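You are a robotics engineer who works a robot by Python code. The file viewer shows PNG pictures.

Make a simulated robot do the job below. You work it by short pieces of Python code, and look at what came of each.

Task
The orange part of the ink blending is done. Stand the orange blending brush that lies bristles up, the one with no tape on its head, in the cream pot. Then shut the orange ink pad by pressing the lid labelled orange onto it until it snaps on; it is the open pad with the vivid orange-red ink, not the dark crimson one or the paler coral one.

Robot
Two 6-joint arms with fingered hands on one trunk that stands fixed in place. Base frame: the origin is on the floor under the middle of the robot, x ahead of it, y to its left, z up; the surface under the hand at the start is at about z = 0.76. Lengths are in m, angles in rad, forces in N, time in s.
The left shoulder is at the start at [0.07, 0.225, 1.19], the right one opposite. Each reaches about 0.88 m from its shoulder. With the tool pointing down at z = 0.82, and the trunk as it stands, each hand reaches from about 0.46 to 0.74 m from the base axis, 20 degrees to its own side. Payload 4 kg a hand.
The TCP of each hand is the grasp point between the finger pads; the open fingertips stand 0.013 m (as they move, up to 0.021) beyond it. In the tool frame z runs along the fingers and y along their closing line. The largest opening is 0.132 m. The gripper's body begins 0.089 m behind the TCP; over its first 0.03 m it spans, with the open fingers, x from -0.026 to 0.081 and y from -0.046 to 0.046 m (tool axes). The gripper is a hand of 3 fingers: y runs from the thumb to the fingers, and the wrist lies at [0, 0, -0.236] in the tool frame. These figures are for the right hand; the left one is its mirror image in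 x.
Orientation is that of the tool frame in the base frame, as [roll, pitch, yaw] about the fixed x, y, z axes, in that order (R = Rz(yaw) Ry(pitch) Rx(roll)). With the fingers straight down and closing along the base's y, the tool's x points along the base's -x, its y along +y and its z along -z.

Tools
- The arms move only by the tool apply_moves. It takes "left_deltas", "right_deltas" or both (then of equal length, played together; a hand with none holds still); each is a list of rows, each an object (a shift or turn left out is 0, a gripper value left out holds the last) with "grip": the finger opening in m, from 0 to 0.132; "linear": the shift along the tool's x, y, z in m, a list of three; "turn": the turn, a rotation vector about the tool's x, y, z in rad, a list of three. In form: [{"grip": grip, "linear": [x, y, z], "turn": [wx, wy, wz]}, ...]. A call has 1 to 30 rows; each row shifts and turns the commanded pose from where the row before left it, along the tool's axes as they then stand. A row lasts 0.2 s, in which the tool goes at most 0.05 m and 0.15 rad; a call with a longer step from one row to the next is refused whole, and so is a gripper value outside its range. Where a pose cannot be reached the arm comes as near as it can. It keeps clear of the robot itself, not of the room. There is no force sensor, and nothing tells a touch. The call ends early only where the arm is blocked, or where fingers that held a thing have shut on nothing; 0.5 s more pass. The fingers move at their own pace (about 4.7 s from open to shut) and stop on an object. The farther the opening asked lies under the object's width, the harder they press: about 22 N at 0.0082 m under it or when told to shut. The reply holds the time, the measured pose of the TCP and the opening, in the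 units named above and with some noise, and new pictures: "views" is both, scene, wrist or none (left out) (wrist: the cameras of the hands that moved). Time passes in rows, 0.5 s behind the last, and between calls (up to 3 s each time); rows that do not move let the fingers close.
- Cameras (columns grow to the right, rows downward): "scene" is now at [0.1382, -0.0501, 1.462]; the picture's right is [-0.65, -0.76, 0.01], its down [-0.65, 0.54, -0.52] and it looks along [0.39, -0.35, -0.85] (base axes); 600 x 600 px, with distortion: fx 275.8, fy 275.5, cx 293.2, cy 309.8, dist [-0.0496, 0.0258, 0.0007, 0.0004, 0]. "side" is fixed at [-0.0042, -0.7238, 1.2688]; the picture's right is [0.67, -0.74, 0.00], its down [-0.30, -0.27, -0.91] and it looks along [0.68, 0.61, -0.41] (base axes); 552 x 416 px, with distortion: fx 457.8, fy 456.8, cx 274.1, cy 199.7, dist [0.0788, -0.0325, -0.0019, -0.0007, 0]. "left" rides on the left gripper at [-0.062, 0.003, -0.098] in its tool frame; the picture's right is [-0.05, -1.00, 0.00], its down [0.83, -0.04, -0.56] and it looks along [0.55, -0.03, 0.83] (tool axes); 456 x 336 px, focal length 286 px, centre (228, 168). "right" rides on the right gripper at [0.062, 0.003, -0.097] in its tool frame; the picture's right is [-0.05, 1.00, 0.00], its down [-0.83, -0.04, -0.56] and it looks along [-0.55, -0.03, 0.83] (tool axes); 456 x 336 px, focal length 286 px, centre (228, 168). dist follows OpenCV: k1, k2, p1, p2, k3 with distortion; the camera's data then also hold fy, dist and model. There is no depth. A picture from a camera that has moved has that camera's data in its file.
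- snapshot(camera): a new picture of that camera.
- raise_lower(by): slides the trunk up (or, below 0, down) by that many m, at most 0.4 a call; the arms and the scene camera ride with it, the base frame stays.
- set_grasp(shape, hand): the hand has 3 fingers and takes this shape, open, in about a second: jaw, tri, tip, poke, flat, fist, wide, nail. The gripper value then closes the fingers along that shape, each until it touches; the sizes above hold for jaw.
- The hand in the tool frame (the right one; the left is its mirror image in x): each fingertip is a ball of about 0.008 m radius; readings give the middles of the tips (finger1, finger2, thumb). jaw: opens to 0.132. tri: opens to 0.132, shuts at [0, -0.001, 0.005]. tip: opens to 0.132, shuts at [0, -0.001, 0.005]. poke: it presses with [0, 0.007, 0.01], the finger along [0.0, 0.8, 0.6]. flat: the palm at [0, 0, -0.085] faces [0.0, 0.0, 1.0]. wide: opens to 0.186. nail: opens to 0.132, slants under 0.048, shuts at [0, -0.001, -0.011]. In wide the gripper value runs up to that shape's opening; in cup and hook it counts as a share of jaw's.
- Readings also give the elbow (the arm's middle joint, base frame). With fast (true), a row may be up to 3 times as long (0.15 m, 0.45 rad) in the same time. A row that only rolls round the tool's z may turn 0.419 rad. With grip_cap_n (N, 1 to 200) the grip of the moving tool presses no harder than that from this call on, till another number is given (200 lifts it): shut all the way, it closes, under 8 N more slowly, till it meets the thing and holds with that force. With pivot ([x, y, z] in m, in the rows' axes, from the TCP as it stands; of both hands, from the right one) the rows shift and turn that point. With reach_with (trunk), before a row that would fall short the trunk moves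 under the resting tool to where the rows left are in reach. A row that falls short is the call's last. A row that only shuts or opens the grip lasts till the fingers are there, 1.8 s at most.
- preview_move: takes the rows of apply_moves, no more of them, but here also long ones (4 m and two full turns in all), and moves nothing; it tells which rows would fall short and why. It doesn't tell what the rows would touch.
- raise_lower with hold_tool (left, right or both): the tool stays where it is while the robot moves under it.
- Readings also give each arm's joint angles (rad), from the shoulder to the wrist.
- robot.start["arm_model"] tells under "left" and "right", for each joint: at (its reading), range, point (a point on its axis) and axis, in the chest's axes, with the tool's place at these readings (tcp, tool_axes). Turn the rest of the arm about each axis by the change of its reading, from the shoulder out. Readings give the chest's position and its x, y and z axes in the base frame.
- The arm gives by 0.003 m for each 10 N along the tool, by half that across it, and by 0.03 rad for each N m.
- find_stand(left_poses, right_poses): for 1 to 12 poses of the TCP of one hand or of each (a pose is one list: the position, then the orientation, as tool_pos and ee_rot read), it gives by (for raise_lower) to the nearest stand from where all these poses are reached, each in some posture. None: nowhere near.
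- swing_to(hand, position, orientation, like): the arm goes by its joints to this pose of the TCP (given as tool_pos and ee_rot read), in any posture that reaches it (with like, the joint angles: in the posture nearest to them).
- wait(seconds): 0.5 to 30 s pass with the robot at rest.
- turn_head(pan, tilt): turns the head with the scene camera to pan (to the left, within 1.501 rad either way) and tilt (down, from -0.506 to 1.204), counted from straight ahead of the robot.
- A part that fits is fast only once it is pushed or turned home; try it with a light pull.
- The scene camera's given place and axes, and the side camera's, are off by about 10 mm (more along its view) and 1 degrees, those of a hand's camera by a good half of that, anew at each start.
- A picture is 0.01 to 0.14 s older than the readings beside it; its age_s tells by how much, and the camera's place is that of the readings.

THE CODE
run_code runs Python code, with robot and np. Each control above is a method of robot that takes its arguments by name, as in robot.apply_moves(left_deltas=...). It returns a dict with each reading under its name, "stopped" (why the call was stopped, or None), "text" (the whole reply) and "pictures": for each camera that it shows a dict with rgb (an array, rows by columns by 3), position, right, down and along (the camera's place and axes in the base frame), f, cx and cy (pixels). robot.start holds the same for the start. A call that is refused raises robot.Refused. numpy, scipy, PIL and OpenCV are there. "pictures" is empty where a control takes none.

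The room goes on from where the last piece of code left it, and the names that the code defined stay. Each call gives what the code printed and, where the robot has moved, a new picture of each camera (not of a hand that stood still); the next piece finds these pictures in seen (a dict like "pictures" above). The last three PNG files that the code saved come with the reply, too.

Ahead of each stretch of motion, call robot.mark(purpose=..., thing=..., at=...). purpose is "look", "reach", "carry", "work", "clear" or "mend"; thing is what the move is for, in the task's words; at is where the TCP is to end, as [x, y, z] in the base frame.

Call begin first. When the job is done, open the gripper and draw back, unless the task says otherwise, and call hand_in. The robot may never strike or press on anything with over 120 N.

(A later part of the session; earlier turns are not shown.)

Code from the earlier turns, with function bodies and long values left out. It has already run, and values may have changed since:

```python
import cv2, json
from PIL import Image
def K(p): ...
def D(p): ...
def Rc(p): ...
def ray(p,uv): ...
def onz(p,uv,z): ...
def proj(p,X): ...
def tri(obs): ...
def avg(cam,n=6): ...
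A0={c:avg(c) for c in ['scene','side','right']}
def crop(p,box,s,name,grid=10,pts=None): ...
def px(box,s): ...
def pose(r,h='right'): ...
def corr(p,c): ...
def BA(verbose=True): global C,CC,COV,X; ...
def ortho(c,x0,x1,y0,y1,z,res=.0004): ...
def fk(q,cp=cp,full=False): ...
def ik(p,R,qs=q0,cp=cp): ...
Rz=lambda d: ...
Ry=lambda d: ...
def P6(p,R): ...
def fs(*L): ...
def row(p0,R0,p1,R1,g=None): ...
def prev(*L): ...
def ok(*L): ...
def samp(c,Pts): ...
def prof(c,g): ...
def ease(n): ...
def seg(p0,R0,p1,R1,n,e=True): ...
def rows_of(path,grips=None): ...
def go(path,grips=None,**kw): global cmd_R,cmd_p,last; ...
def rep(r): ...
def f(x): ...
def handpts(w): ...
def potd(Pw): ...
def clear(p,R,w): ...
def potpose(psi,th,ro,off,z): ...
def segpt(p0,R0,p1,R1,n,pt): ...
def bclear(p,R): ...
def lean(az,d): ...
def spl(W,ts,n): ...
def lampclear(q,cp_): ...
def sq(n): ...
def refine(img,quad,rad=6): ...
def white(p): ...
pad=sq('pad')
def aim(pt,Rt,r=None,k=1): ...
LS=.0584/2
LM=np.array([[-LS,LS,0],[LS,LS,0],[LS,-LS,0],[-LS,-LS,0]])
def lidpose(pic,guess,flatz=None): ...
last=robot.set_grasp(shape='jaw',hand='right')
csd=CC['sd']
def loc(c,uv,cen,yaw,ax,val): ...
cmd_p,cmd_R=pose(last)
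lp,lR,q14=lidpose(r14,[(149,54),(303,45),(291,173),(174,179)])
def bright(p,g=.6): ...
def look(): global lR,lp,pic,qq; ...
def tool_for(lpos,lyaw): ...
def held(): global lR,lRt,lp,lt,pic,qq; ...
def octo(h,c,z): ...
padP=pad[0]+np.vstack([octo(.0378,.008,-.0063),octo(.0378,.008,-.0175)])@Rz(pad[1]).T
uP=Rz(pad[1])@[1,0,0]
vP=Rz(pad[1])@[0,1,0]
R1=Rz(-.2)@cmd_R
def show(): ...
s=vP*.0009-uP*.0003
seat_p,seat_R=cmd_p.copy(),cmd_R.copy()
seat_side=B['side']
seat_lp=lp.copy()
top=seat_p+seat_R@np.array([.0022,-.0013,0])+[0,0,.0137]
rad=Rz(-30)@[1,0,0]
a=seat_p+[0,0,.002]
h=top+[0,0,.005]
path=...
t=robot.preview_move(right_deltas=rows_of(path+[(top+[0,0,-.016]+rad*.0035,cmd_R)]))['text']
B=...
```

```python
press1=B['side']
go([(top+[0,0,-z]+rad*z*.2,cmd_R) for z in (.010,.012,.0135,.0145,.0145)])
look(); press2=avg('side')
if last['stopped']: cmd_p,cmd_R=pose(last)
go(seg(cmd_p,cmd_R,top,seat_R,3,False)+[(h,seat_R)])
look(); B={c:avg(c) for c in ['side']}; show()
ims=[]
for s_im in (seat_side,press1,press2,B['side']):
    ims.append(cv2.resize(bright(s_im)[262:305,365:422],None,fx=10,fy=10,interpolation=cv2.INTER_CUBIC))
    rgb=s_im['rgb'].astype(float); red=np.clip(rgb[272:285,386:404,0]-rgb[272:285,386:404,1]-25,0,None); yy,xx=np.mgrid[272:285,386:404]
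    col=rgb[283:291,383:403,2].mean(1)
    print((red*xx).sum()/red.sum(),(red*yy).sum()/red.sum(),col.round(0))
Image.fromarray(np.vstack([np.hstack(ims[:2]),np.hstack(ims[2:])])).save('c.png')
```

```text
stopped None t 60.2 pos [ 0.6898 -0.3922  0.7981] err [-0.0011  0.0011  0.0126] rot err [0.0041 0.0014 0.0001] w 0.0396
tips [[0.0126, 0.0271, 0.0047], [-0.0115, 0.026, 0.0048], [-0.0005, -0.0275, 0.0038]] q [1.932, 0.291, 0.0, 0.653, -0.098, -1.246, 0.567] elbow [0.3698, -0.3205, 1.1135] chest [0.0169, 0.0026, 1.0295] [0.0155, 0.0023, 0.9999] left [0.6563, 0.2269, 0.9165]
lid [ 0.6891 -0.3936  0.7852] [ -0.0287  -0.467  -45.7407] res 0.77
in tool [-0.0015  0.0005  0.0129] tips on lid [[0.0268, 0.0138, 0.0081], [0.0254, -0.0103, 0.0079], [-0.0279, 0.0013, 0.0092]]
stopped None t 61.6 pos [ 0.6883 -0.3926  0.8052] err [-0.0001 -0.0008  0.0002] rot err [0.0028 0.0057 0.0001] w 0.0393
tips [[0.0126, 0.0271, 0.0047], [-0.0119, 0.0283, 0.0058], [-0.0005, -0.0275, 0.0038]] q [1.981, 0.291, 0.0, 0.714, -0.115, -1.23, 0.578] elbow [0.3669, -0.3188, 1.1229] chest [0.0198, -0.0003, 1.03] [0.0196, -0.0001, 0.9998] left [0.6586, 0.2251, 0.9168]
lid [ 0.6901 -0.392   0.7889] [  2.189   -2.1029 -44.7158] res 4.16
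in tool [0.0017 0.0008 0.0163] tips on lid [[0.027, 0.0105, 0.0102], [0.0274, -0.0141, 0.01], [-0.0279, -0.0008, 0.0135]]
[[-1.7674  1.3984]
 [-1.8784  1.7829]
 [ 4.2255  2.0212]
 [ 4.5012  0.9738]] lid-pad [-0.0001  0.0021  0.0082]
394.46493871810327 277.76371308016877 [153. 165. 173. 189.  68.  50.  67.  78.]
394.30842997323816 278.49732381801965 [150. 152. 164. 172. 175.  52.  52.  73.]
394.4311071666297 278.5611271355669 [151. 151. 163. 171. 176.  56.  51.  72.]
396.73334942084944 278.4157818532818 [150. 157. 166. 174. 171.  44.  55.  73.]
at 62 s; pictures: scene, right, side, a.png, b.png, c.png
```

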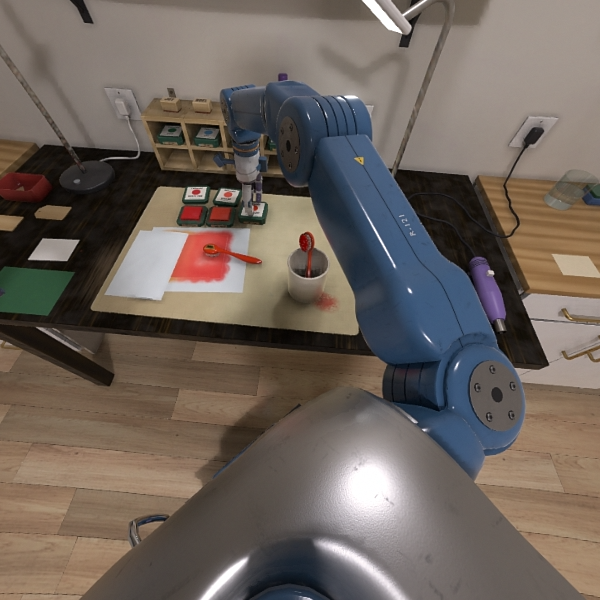

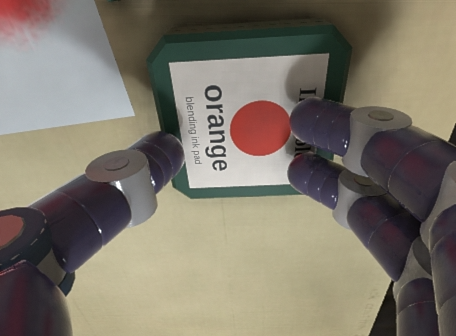

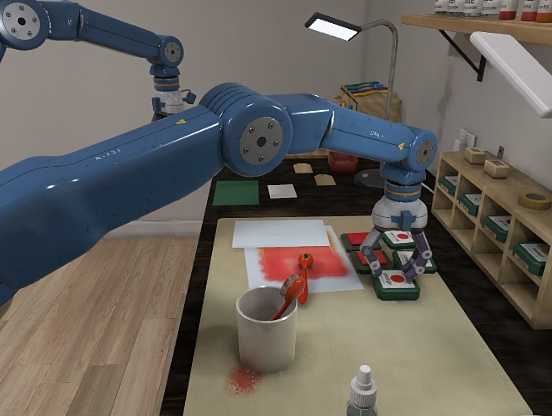

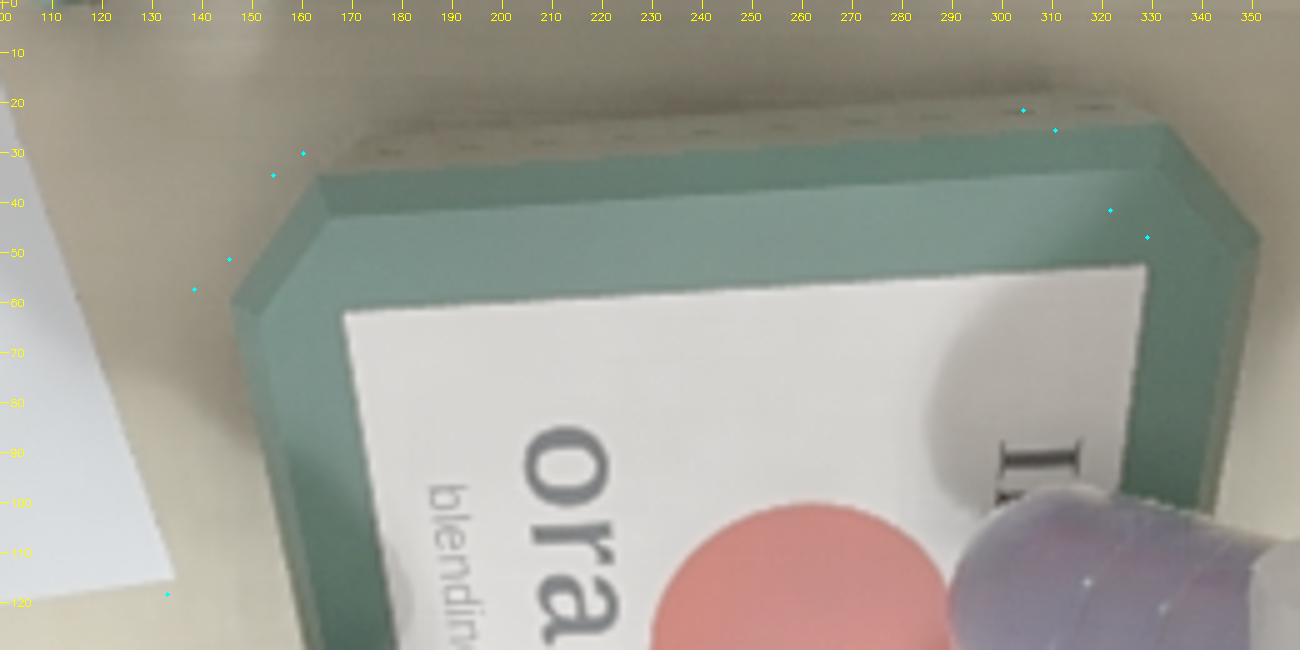

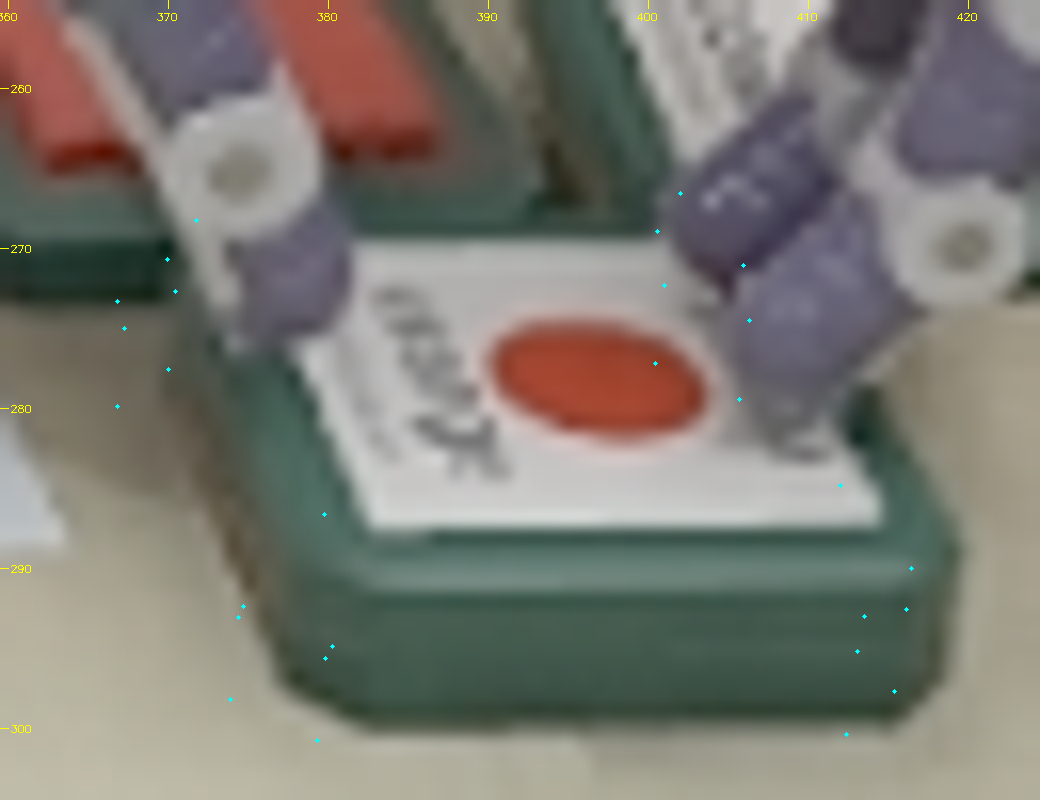

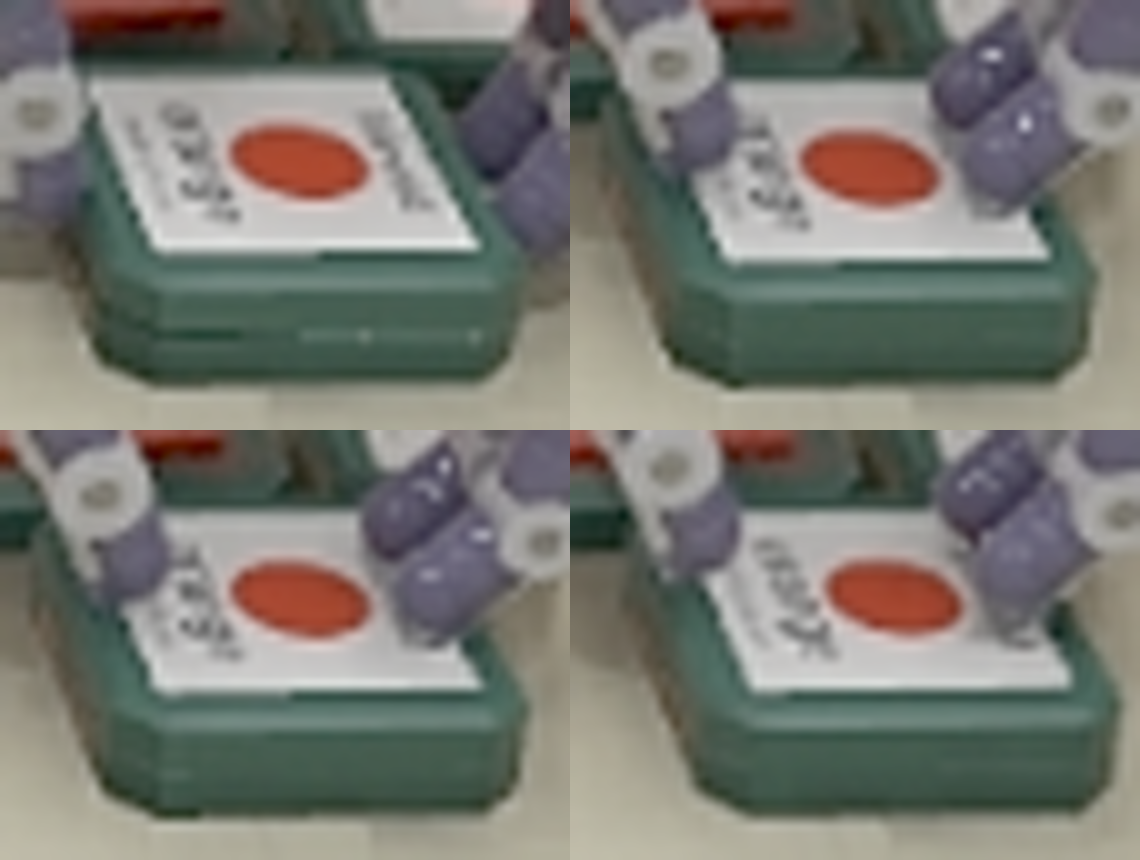

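```python
hc=corr(pic,C[2]); Q=np.array([onz(hc,uv,.7852) for uv in [(168,61.7),(328.7,52.4)]]); dv=Q[1]-Q[0]; yw=np.degrees(np.arctan2(dv[1],dv[0])); cen=Q.mean(0)-Rz(yw)@[0,LS,0]
print(np.linalg.norm(dv),yw,cen,Rz(-pad[1])@(cen-pad[0]))
g=seat_p+np.r_[(cen-seat_lp)[:2],0]+vP*.001+[0,0,-.0003]
robot.mark(purpose='work',thing='lid labelled orange, light pull to check the snap',at=[float(v) for v in g+[0,0,.005]])
ov=np.r_[g[:2],cmd_p[2]]
path=seg(cmd_p,cmd_R,ov,seat_R,8)+seg(ov,seat_R,g,seat_R,5)
t=robot.preview_move(right_deltas=rows_of(path))['text']; print(t)
if t.startswith('every'):
    go(path,{0:.086}); lp,lR=cen,Rz(yw); look()
    p,R=pose(last); off=R.T@(lp-p)
    if abs(off[1]+.001)<.004 and -.002<off[2]<.004:
        pre_side=avg('side')
        go([(g,seat_R),(g,seat_R)]+[(g+[0,0,z],seat_R) for z in (.002,.004,.006)],{0:.068},grip_cap_n=12); held()
        pull_side=avg('side')
        Image.fromarray(np.hstack([cv2.resize(bright(s_im)[258:308,362:428],None,fx=10,fy=10,interpolation=cv2.INTER_CUBIC) for s_im in (pre_side,pull_side)])).save('c.png')
        crop(bright(pic,.4),(100,0,360,130),5,'a.png')
```

```text
0.05840076868141118 -45.89735357063785 [ 0.6932 -0.3969  0.7852] [0.0055 0.0009 0.0045]
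every row is in reach
right fingertips at the last pose, as now bent (base frame): [[0.72, -0.41, 0.781], [0.703, -0.427, 0.78], [0.673, -0.378, 0.781]]
stopped None t 65.3 pos [ 0.6943 -0.4004  0.785 ] err [ 0.0017 -0.0032 -0.001 ] rot err [0.0045 0.0129 0.0011] w 0.0827
tips [[0.0123, 0.0514, 0.0044], [-0.0118, 0.0497, 0.0066], [0.0004, -0.0519, 0.0042]] q [1.887, 0.295, 0.0, 0.597, -0.089, -1.264, 0.555] elbow [0.3706, -0.3186, 1.0974] chest [0.0194, -0.0002, 1.03] [0.0192, 0.0, 0.9998] left [0.6583, 0.2253, 0.9167]
lid [ 0.6919 -0.3961  0.7854] [ -0.1248   0.0926 -45.9375] res 0.1
in tool [ 0.0012 -0.0047 -0.0004] tips on lid [[0.0562, 0.0106, -0.005], [0.0543, -0.0135, -0.0072], [-0.0472, -0.0005, -0.0045]]
stopped None t 68.3 pos [ 0.6911 -0.3991  0.7936] err [-0.0015 -0.0019  0.0016] rot err [0.0028 0.0071 0.0011] w 0.0712
tips [[0.0113, 0.0416, 0.0052], [-0.0114, 0.0436, 0.0052], [0.0002, -0.0463, 0.0044]] q [1.915, 0.297, 0.0, 0.632, -0.098, -1.253, 0.56] elbow [0.372, -0.3197, 1.1069] chest [0.0194, -0.0003, 1.03] [0.0192, -0.0001, 0.9998] left [0.6583, 0.2252, 0.9167]
in tool: lid [ 0.0016 -0.0019  0.0002] [179.3422   0.3873  89.2542] res 0.06
lid [ 0.6915 -0.3972  0.7922] [ -0.5533  -0.3325 -45.7723] res 0.07
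at 68 s; pictures: scene, right, side, c.png, a.png
```

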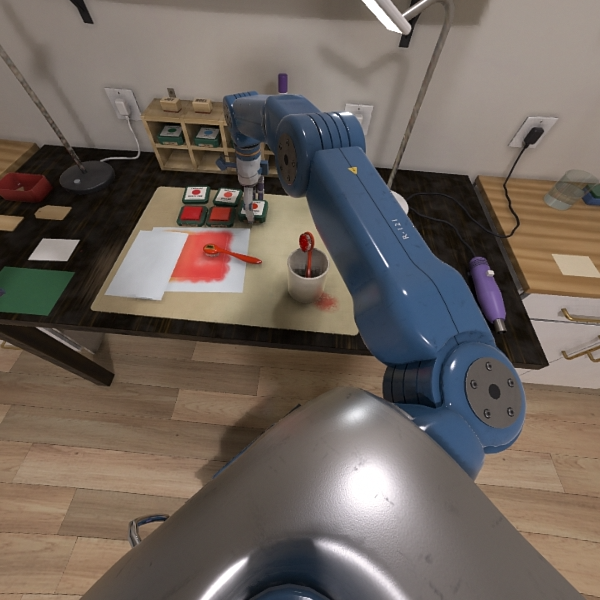

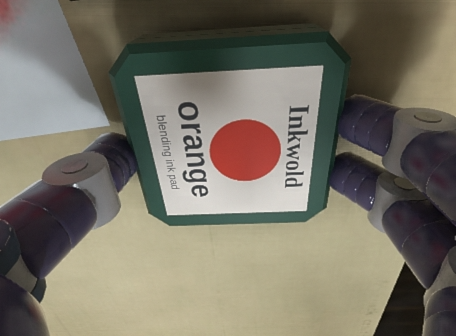

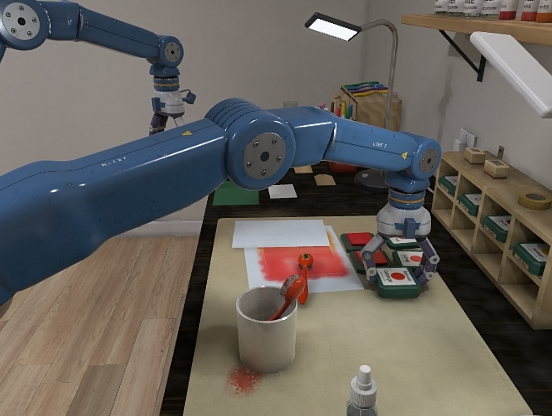

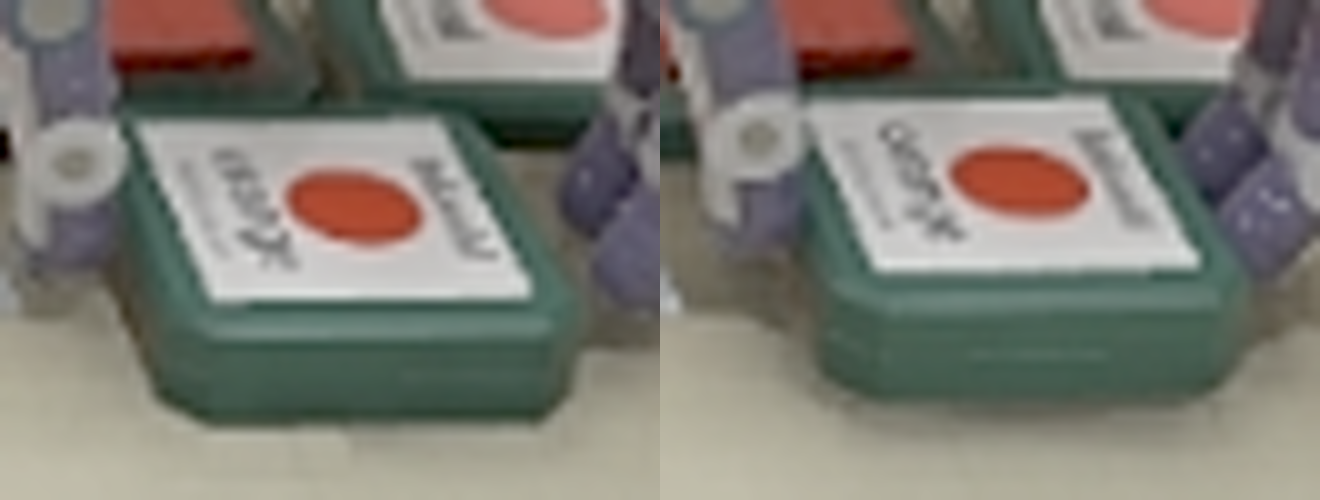

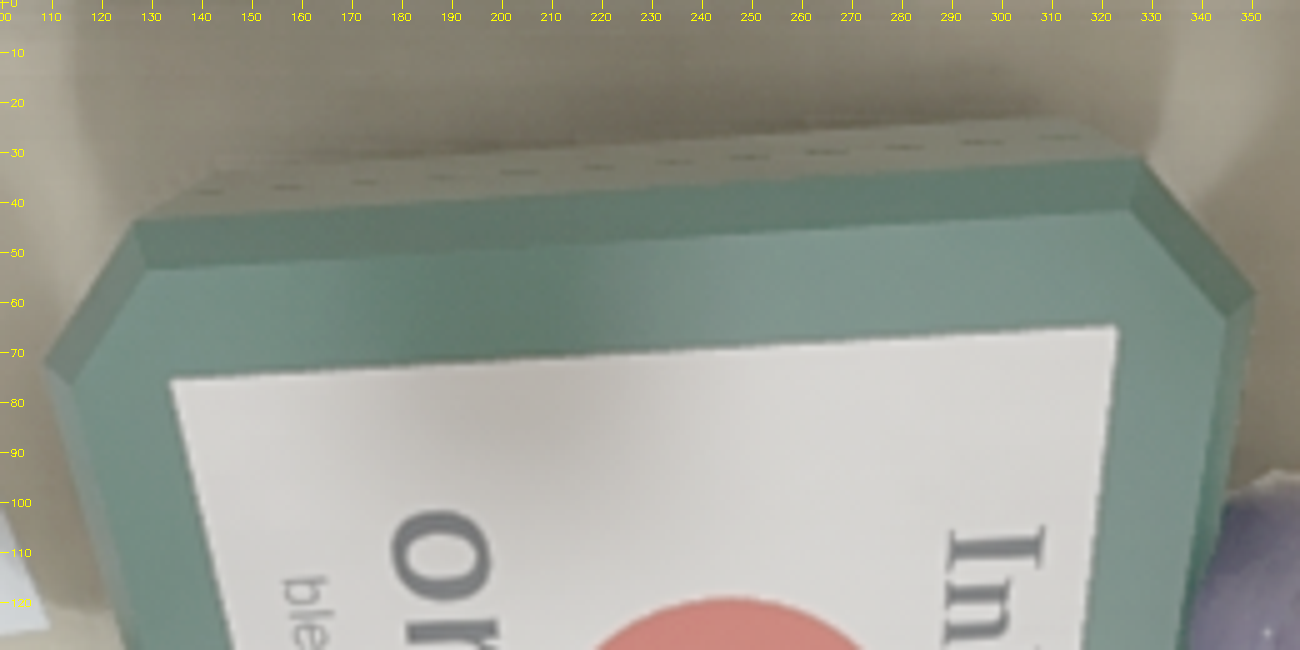

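```python
dn=cmd_p-uP*.002+[0,0,-.008]
robot.mark(purpose='carry',thing='shut orange ink pad, back onto the mat',at=[float(v) for v in dn])
go(seg(cmd_p,cmd_R,dn,cmd_R,4)); held()
if lp[2]<.7868:
    end=np.array([.63,-.335,.90])
    robot.mark(purpose='clear',thing='shut orange ink pad',at=[float(v) for v in end])
    path=[(dn,cmd_R)]+spl([(dn,cmd_R),(dn+[-.001,.001,.03],cmd_R),(end,cmd_R)],[0,.28,1],10)
    print([ (p-dn).round(3).tolist() for p,R in path[:6]])
    t=robot.preview_move(right_deltas=rows_of(path))['text']; print(t)
    if t.startswith('every'): go(path,{0:.098})
    F={c:avg(c) for c in ['side','scene']}
    crop(F['side'],(220,210,520,416),4,'a.png'); crop(F['scene'],(90,170,400,340),4,'b.png')
    Image.fromarray(np.clip(np.abs(F['side']['rgb'].astype(int)-A0['side']['rgb'])*3,0,255).astype(np.uint8)).resize((1104,832)).save('c.png')
```

```text
stopped None t 69.5 pos [ 0.6881 -0.3969  0.7861] err [-0.0031 -0.0011  0.0021] rot err [0.0035 0.005  0.0011] w 0.0712
tips [[0.0117, 0.0427, 0.0048], [-0.0114, 0.0436, 0.0052], [-0.0001, -0.0454, 0.0031]] q [1.927, 0.297, 0.0, 0.677, -0.103, -1.218, 0.565] elbow [0.3699, -0.3195, 1.1117] chest [0.02, 0.0001, 1.0294] [0.0188, 0.0002, 0.9998] left [0.6587, 0.2253, 0.9164]
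in tool: lid [ 0.0016 -0.0015 -0.0002] [179.8935  -0.073   89.2231] res 0.03
lid [ 0.6889 -0.3948  0.7859] [ -0.1443   0.048  -45.6693] res 0.04
[[0.0, 0.0, 0.0], [0.0, -0.0, 0.007], [0.001, -0.001, 0.016], [-0.0, 0.0, 0.027], [-0.004, 0.004, 0.04], [-0.012, 0.012, 0.055]]
every row is in reach
right fingertips at the last pose, as now bent (base frame): [[0.668, -0.359, 0.895], [0.65, -0.375, 0.895], [0.598, -0.303, 0.895]]
stopped None t 73.3 pos [ 0.6276 -0.3372  0.9004] err [-0.0024 -0.0022  0.0004] rot err [ 0.0005 -0.002   0.0031] w 0.0968
tips [[0.0118, 0.0563, 0.0059], [-0.0114, 0.0573, 0.0058], [0.0001, -0.0585, 0.0044]] q [2.412, 0.244, 0.0, 1.223, -0.195, -1.152, 0.719] elbow [0.3021, -0.3011, 1.2434] chest [0.0204, -0.0002, 1.0293] [0.0194, -0.0001, 0.9998] left [0.6591, 0.2251, 0.916]
at 73 s; pictures: scene, right, side, a.png, b.png, c.png
```

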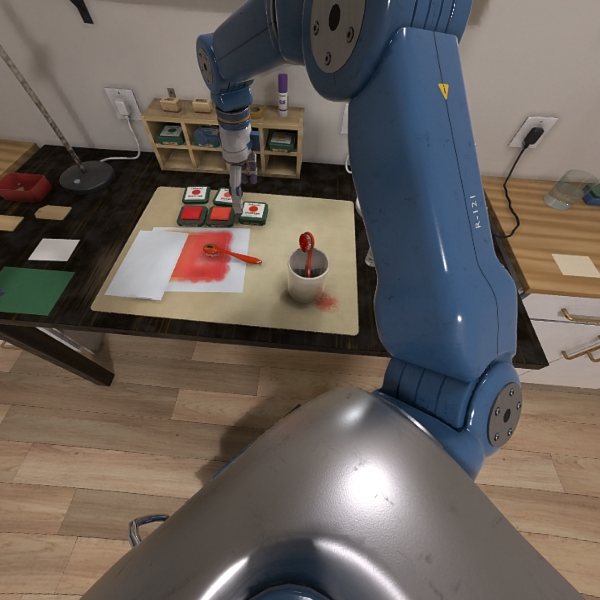

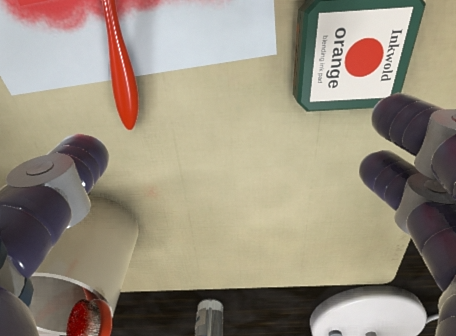

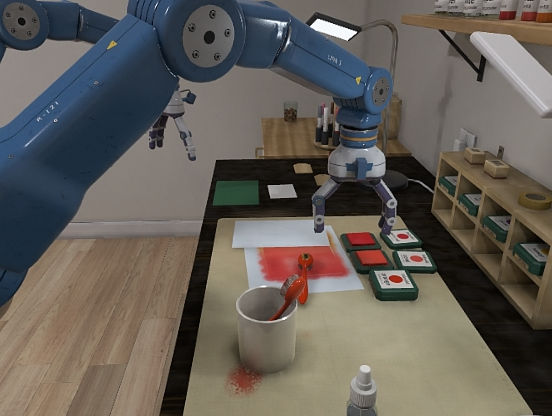

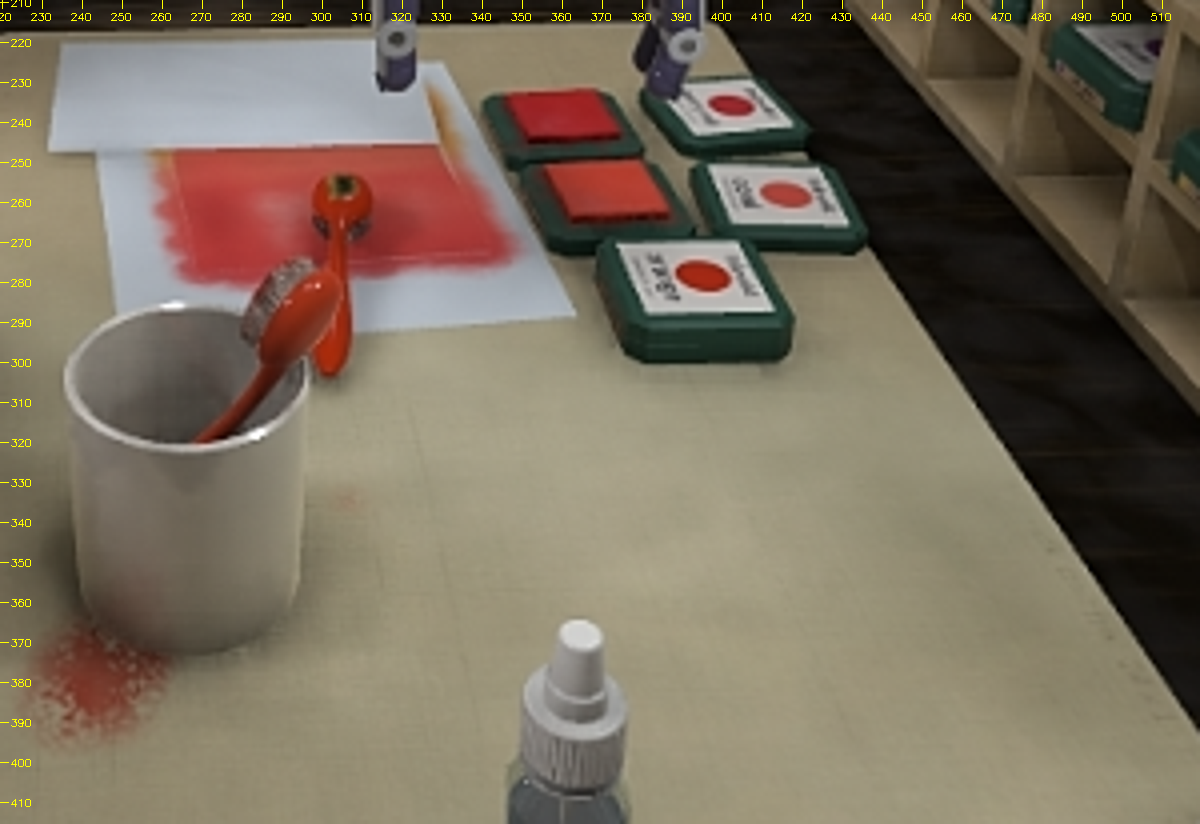

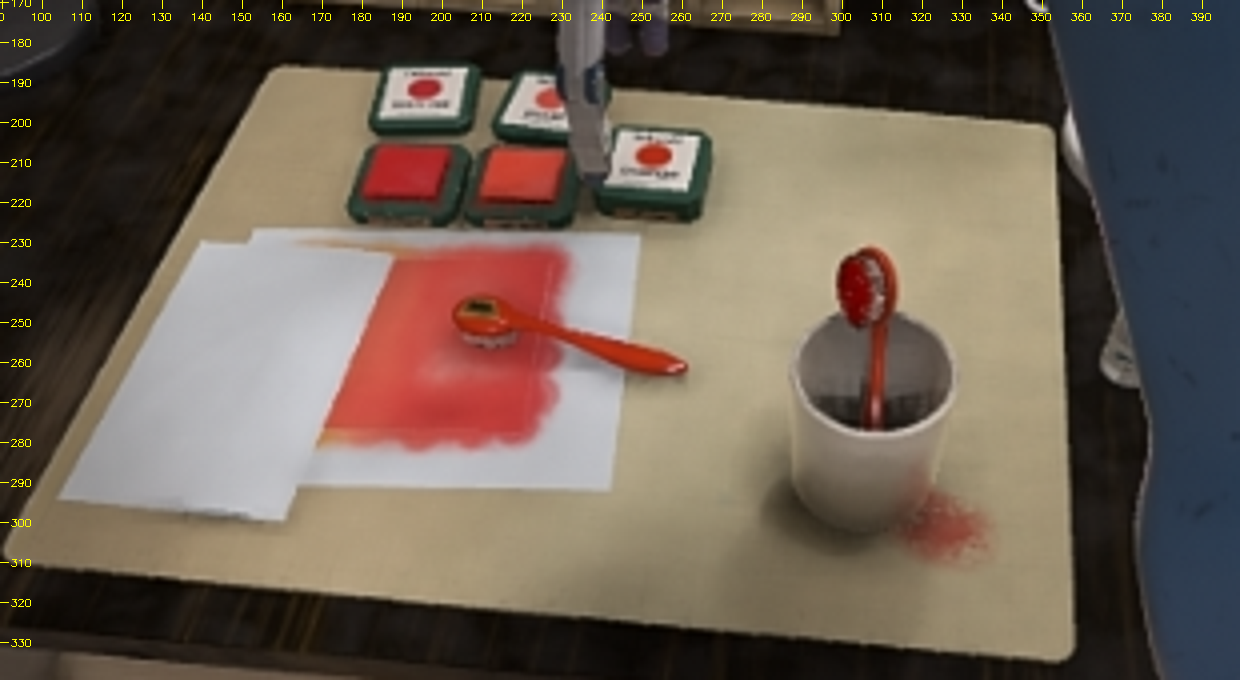

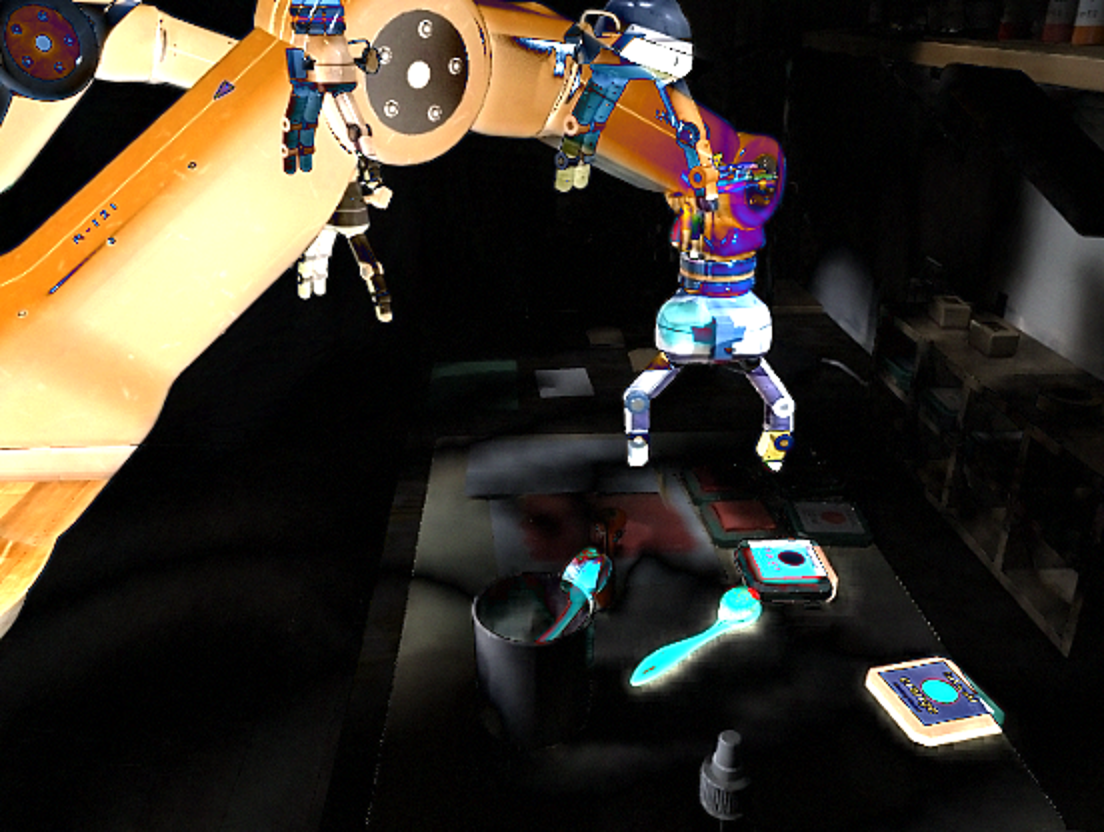

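Request:
hand_in()

```text
Handed in.
```

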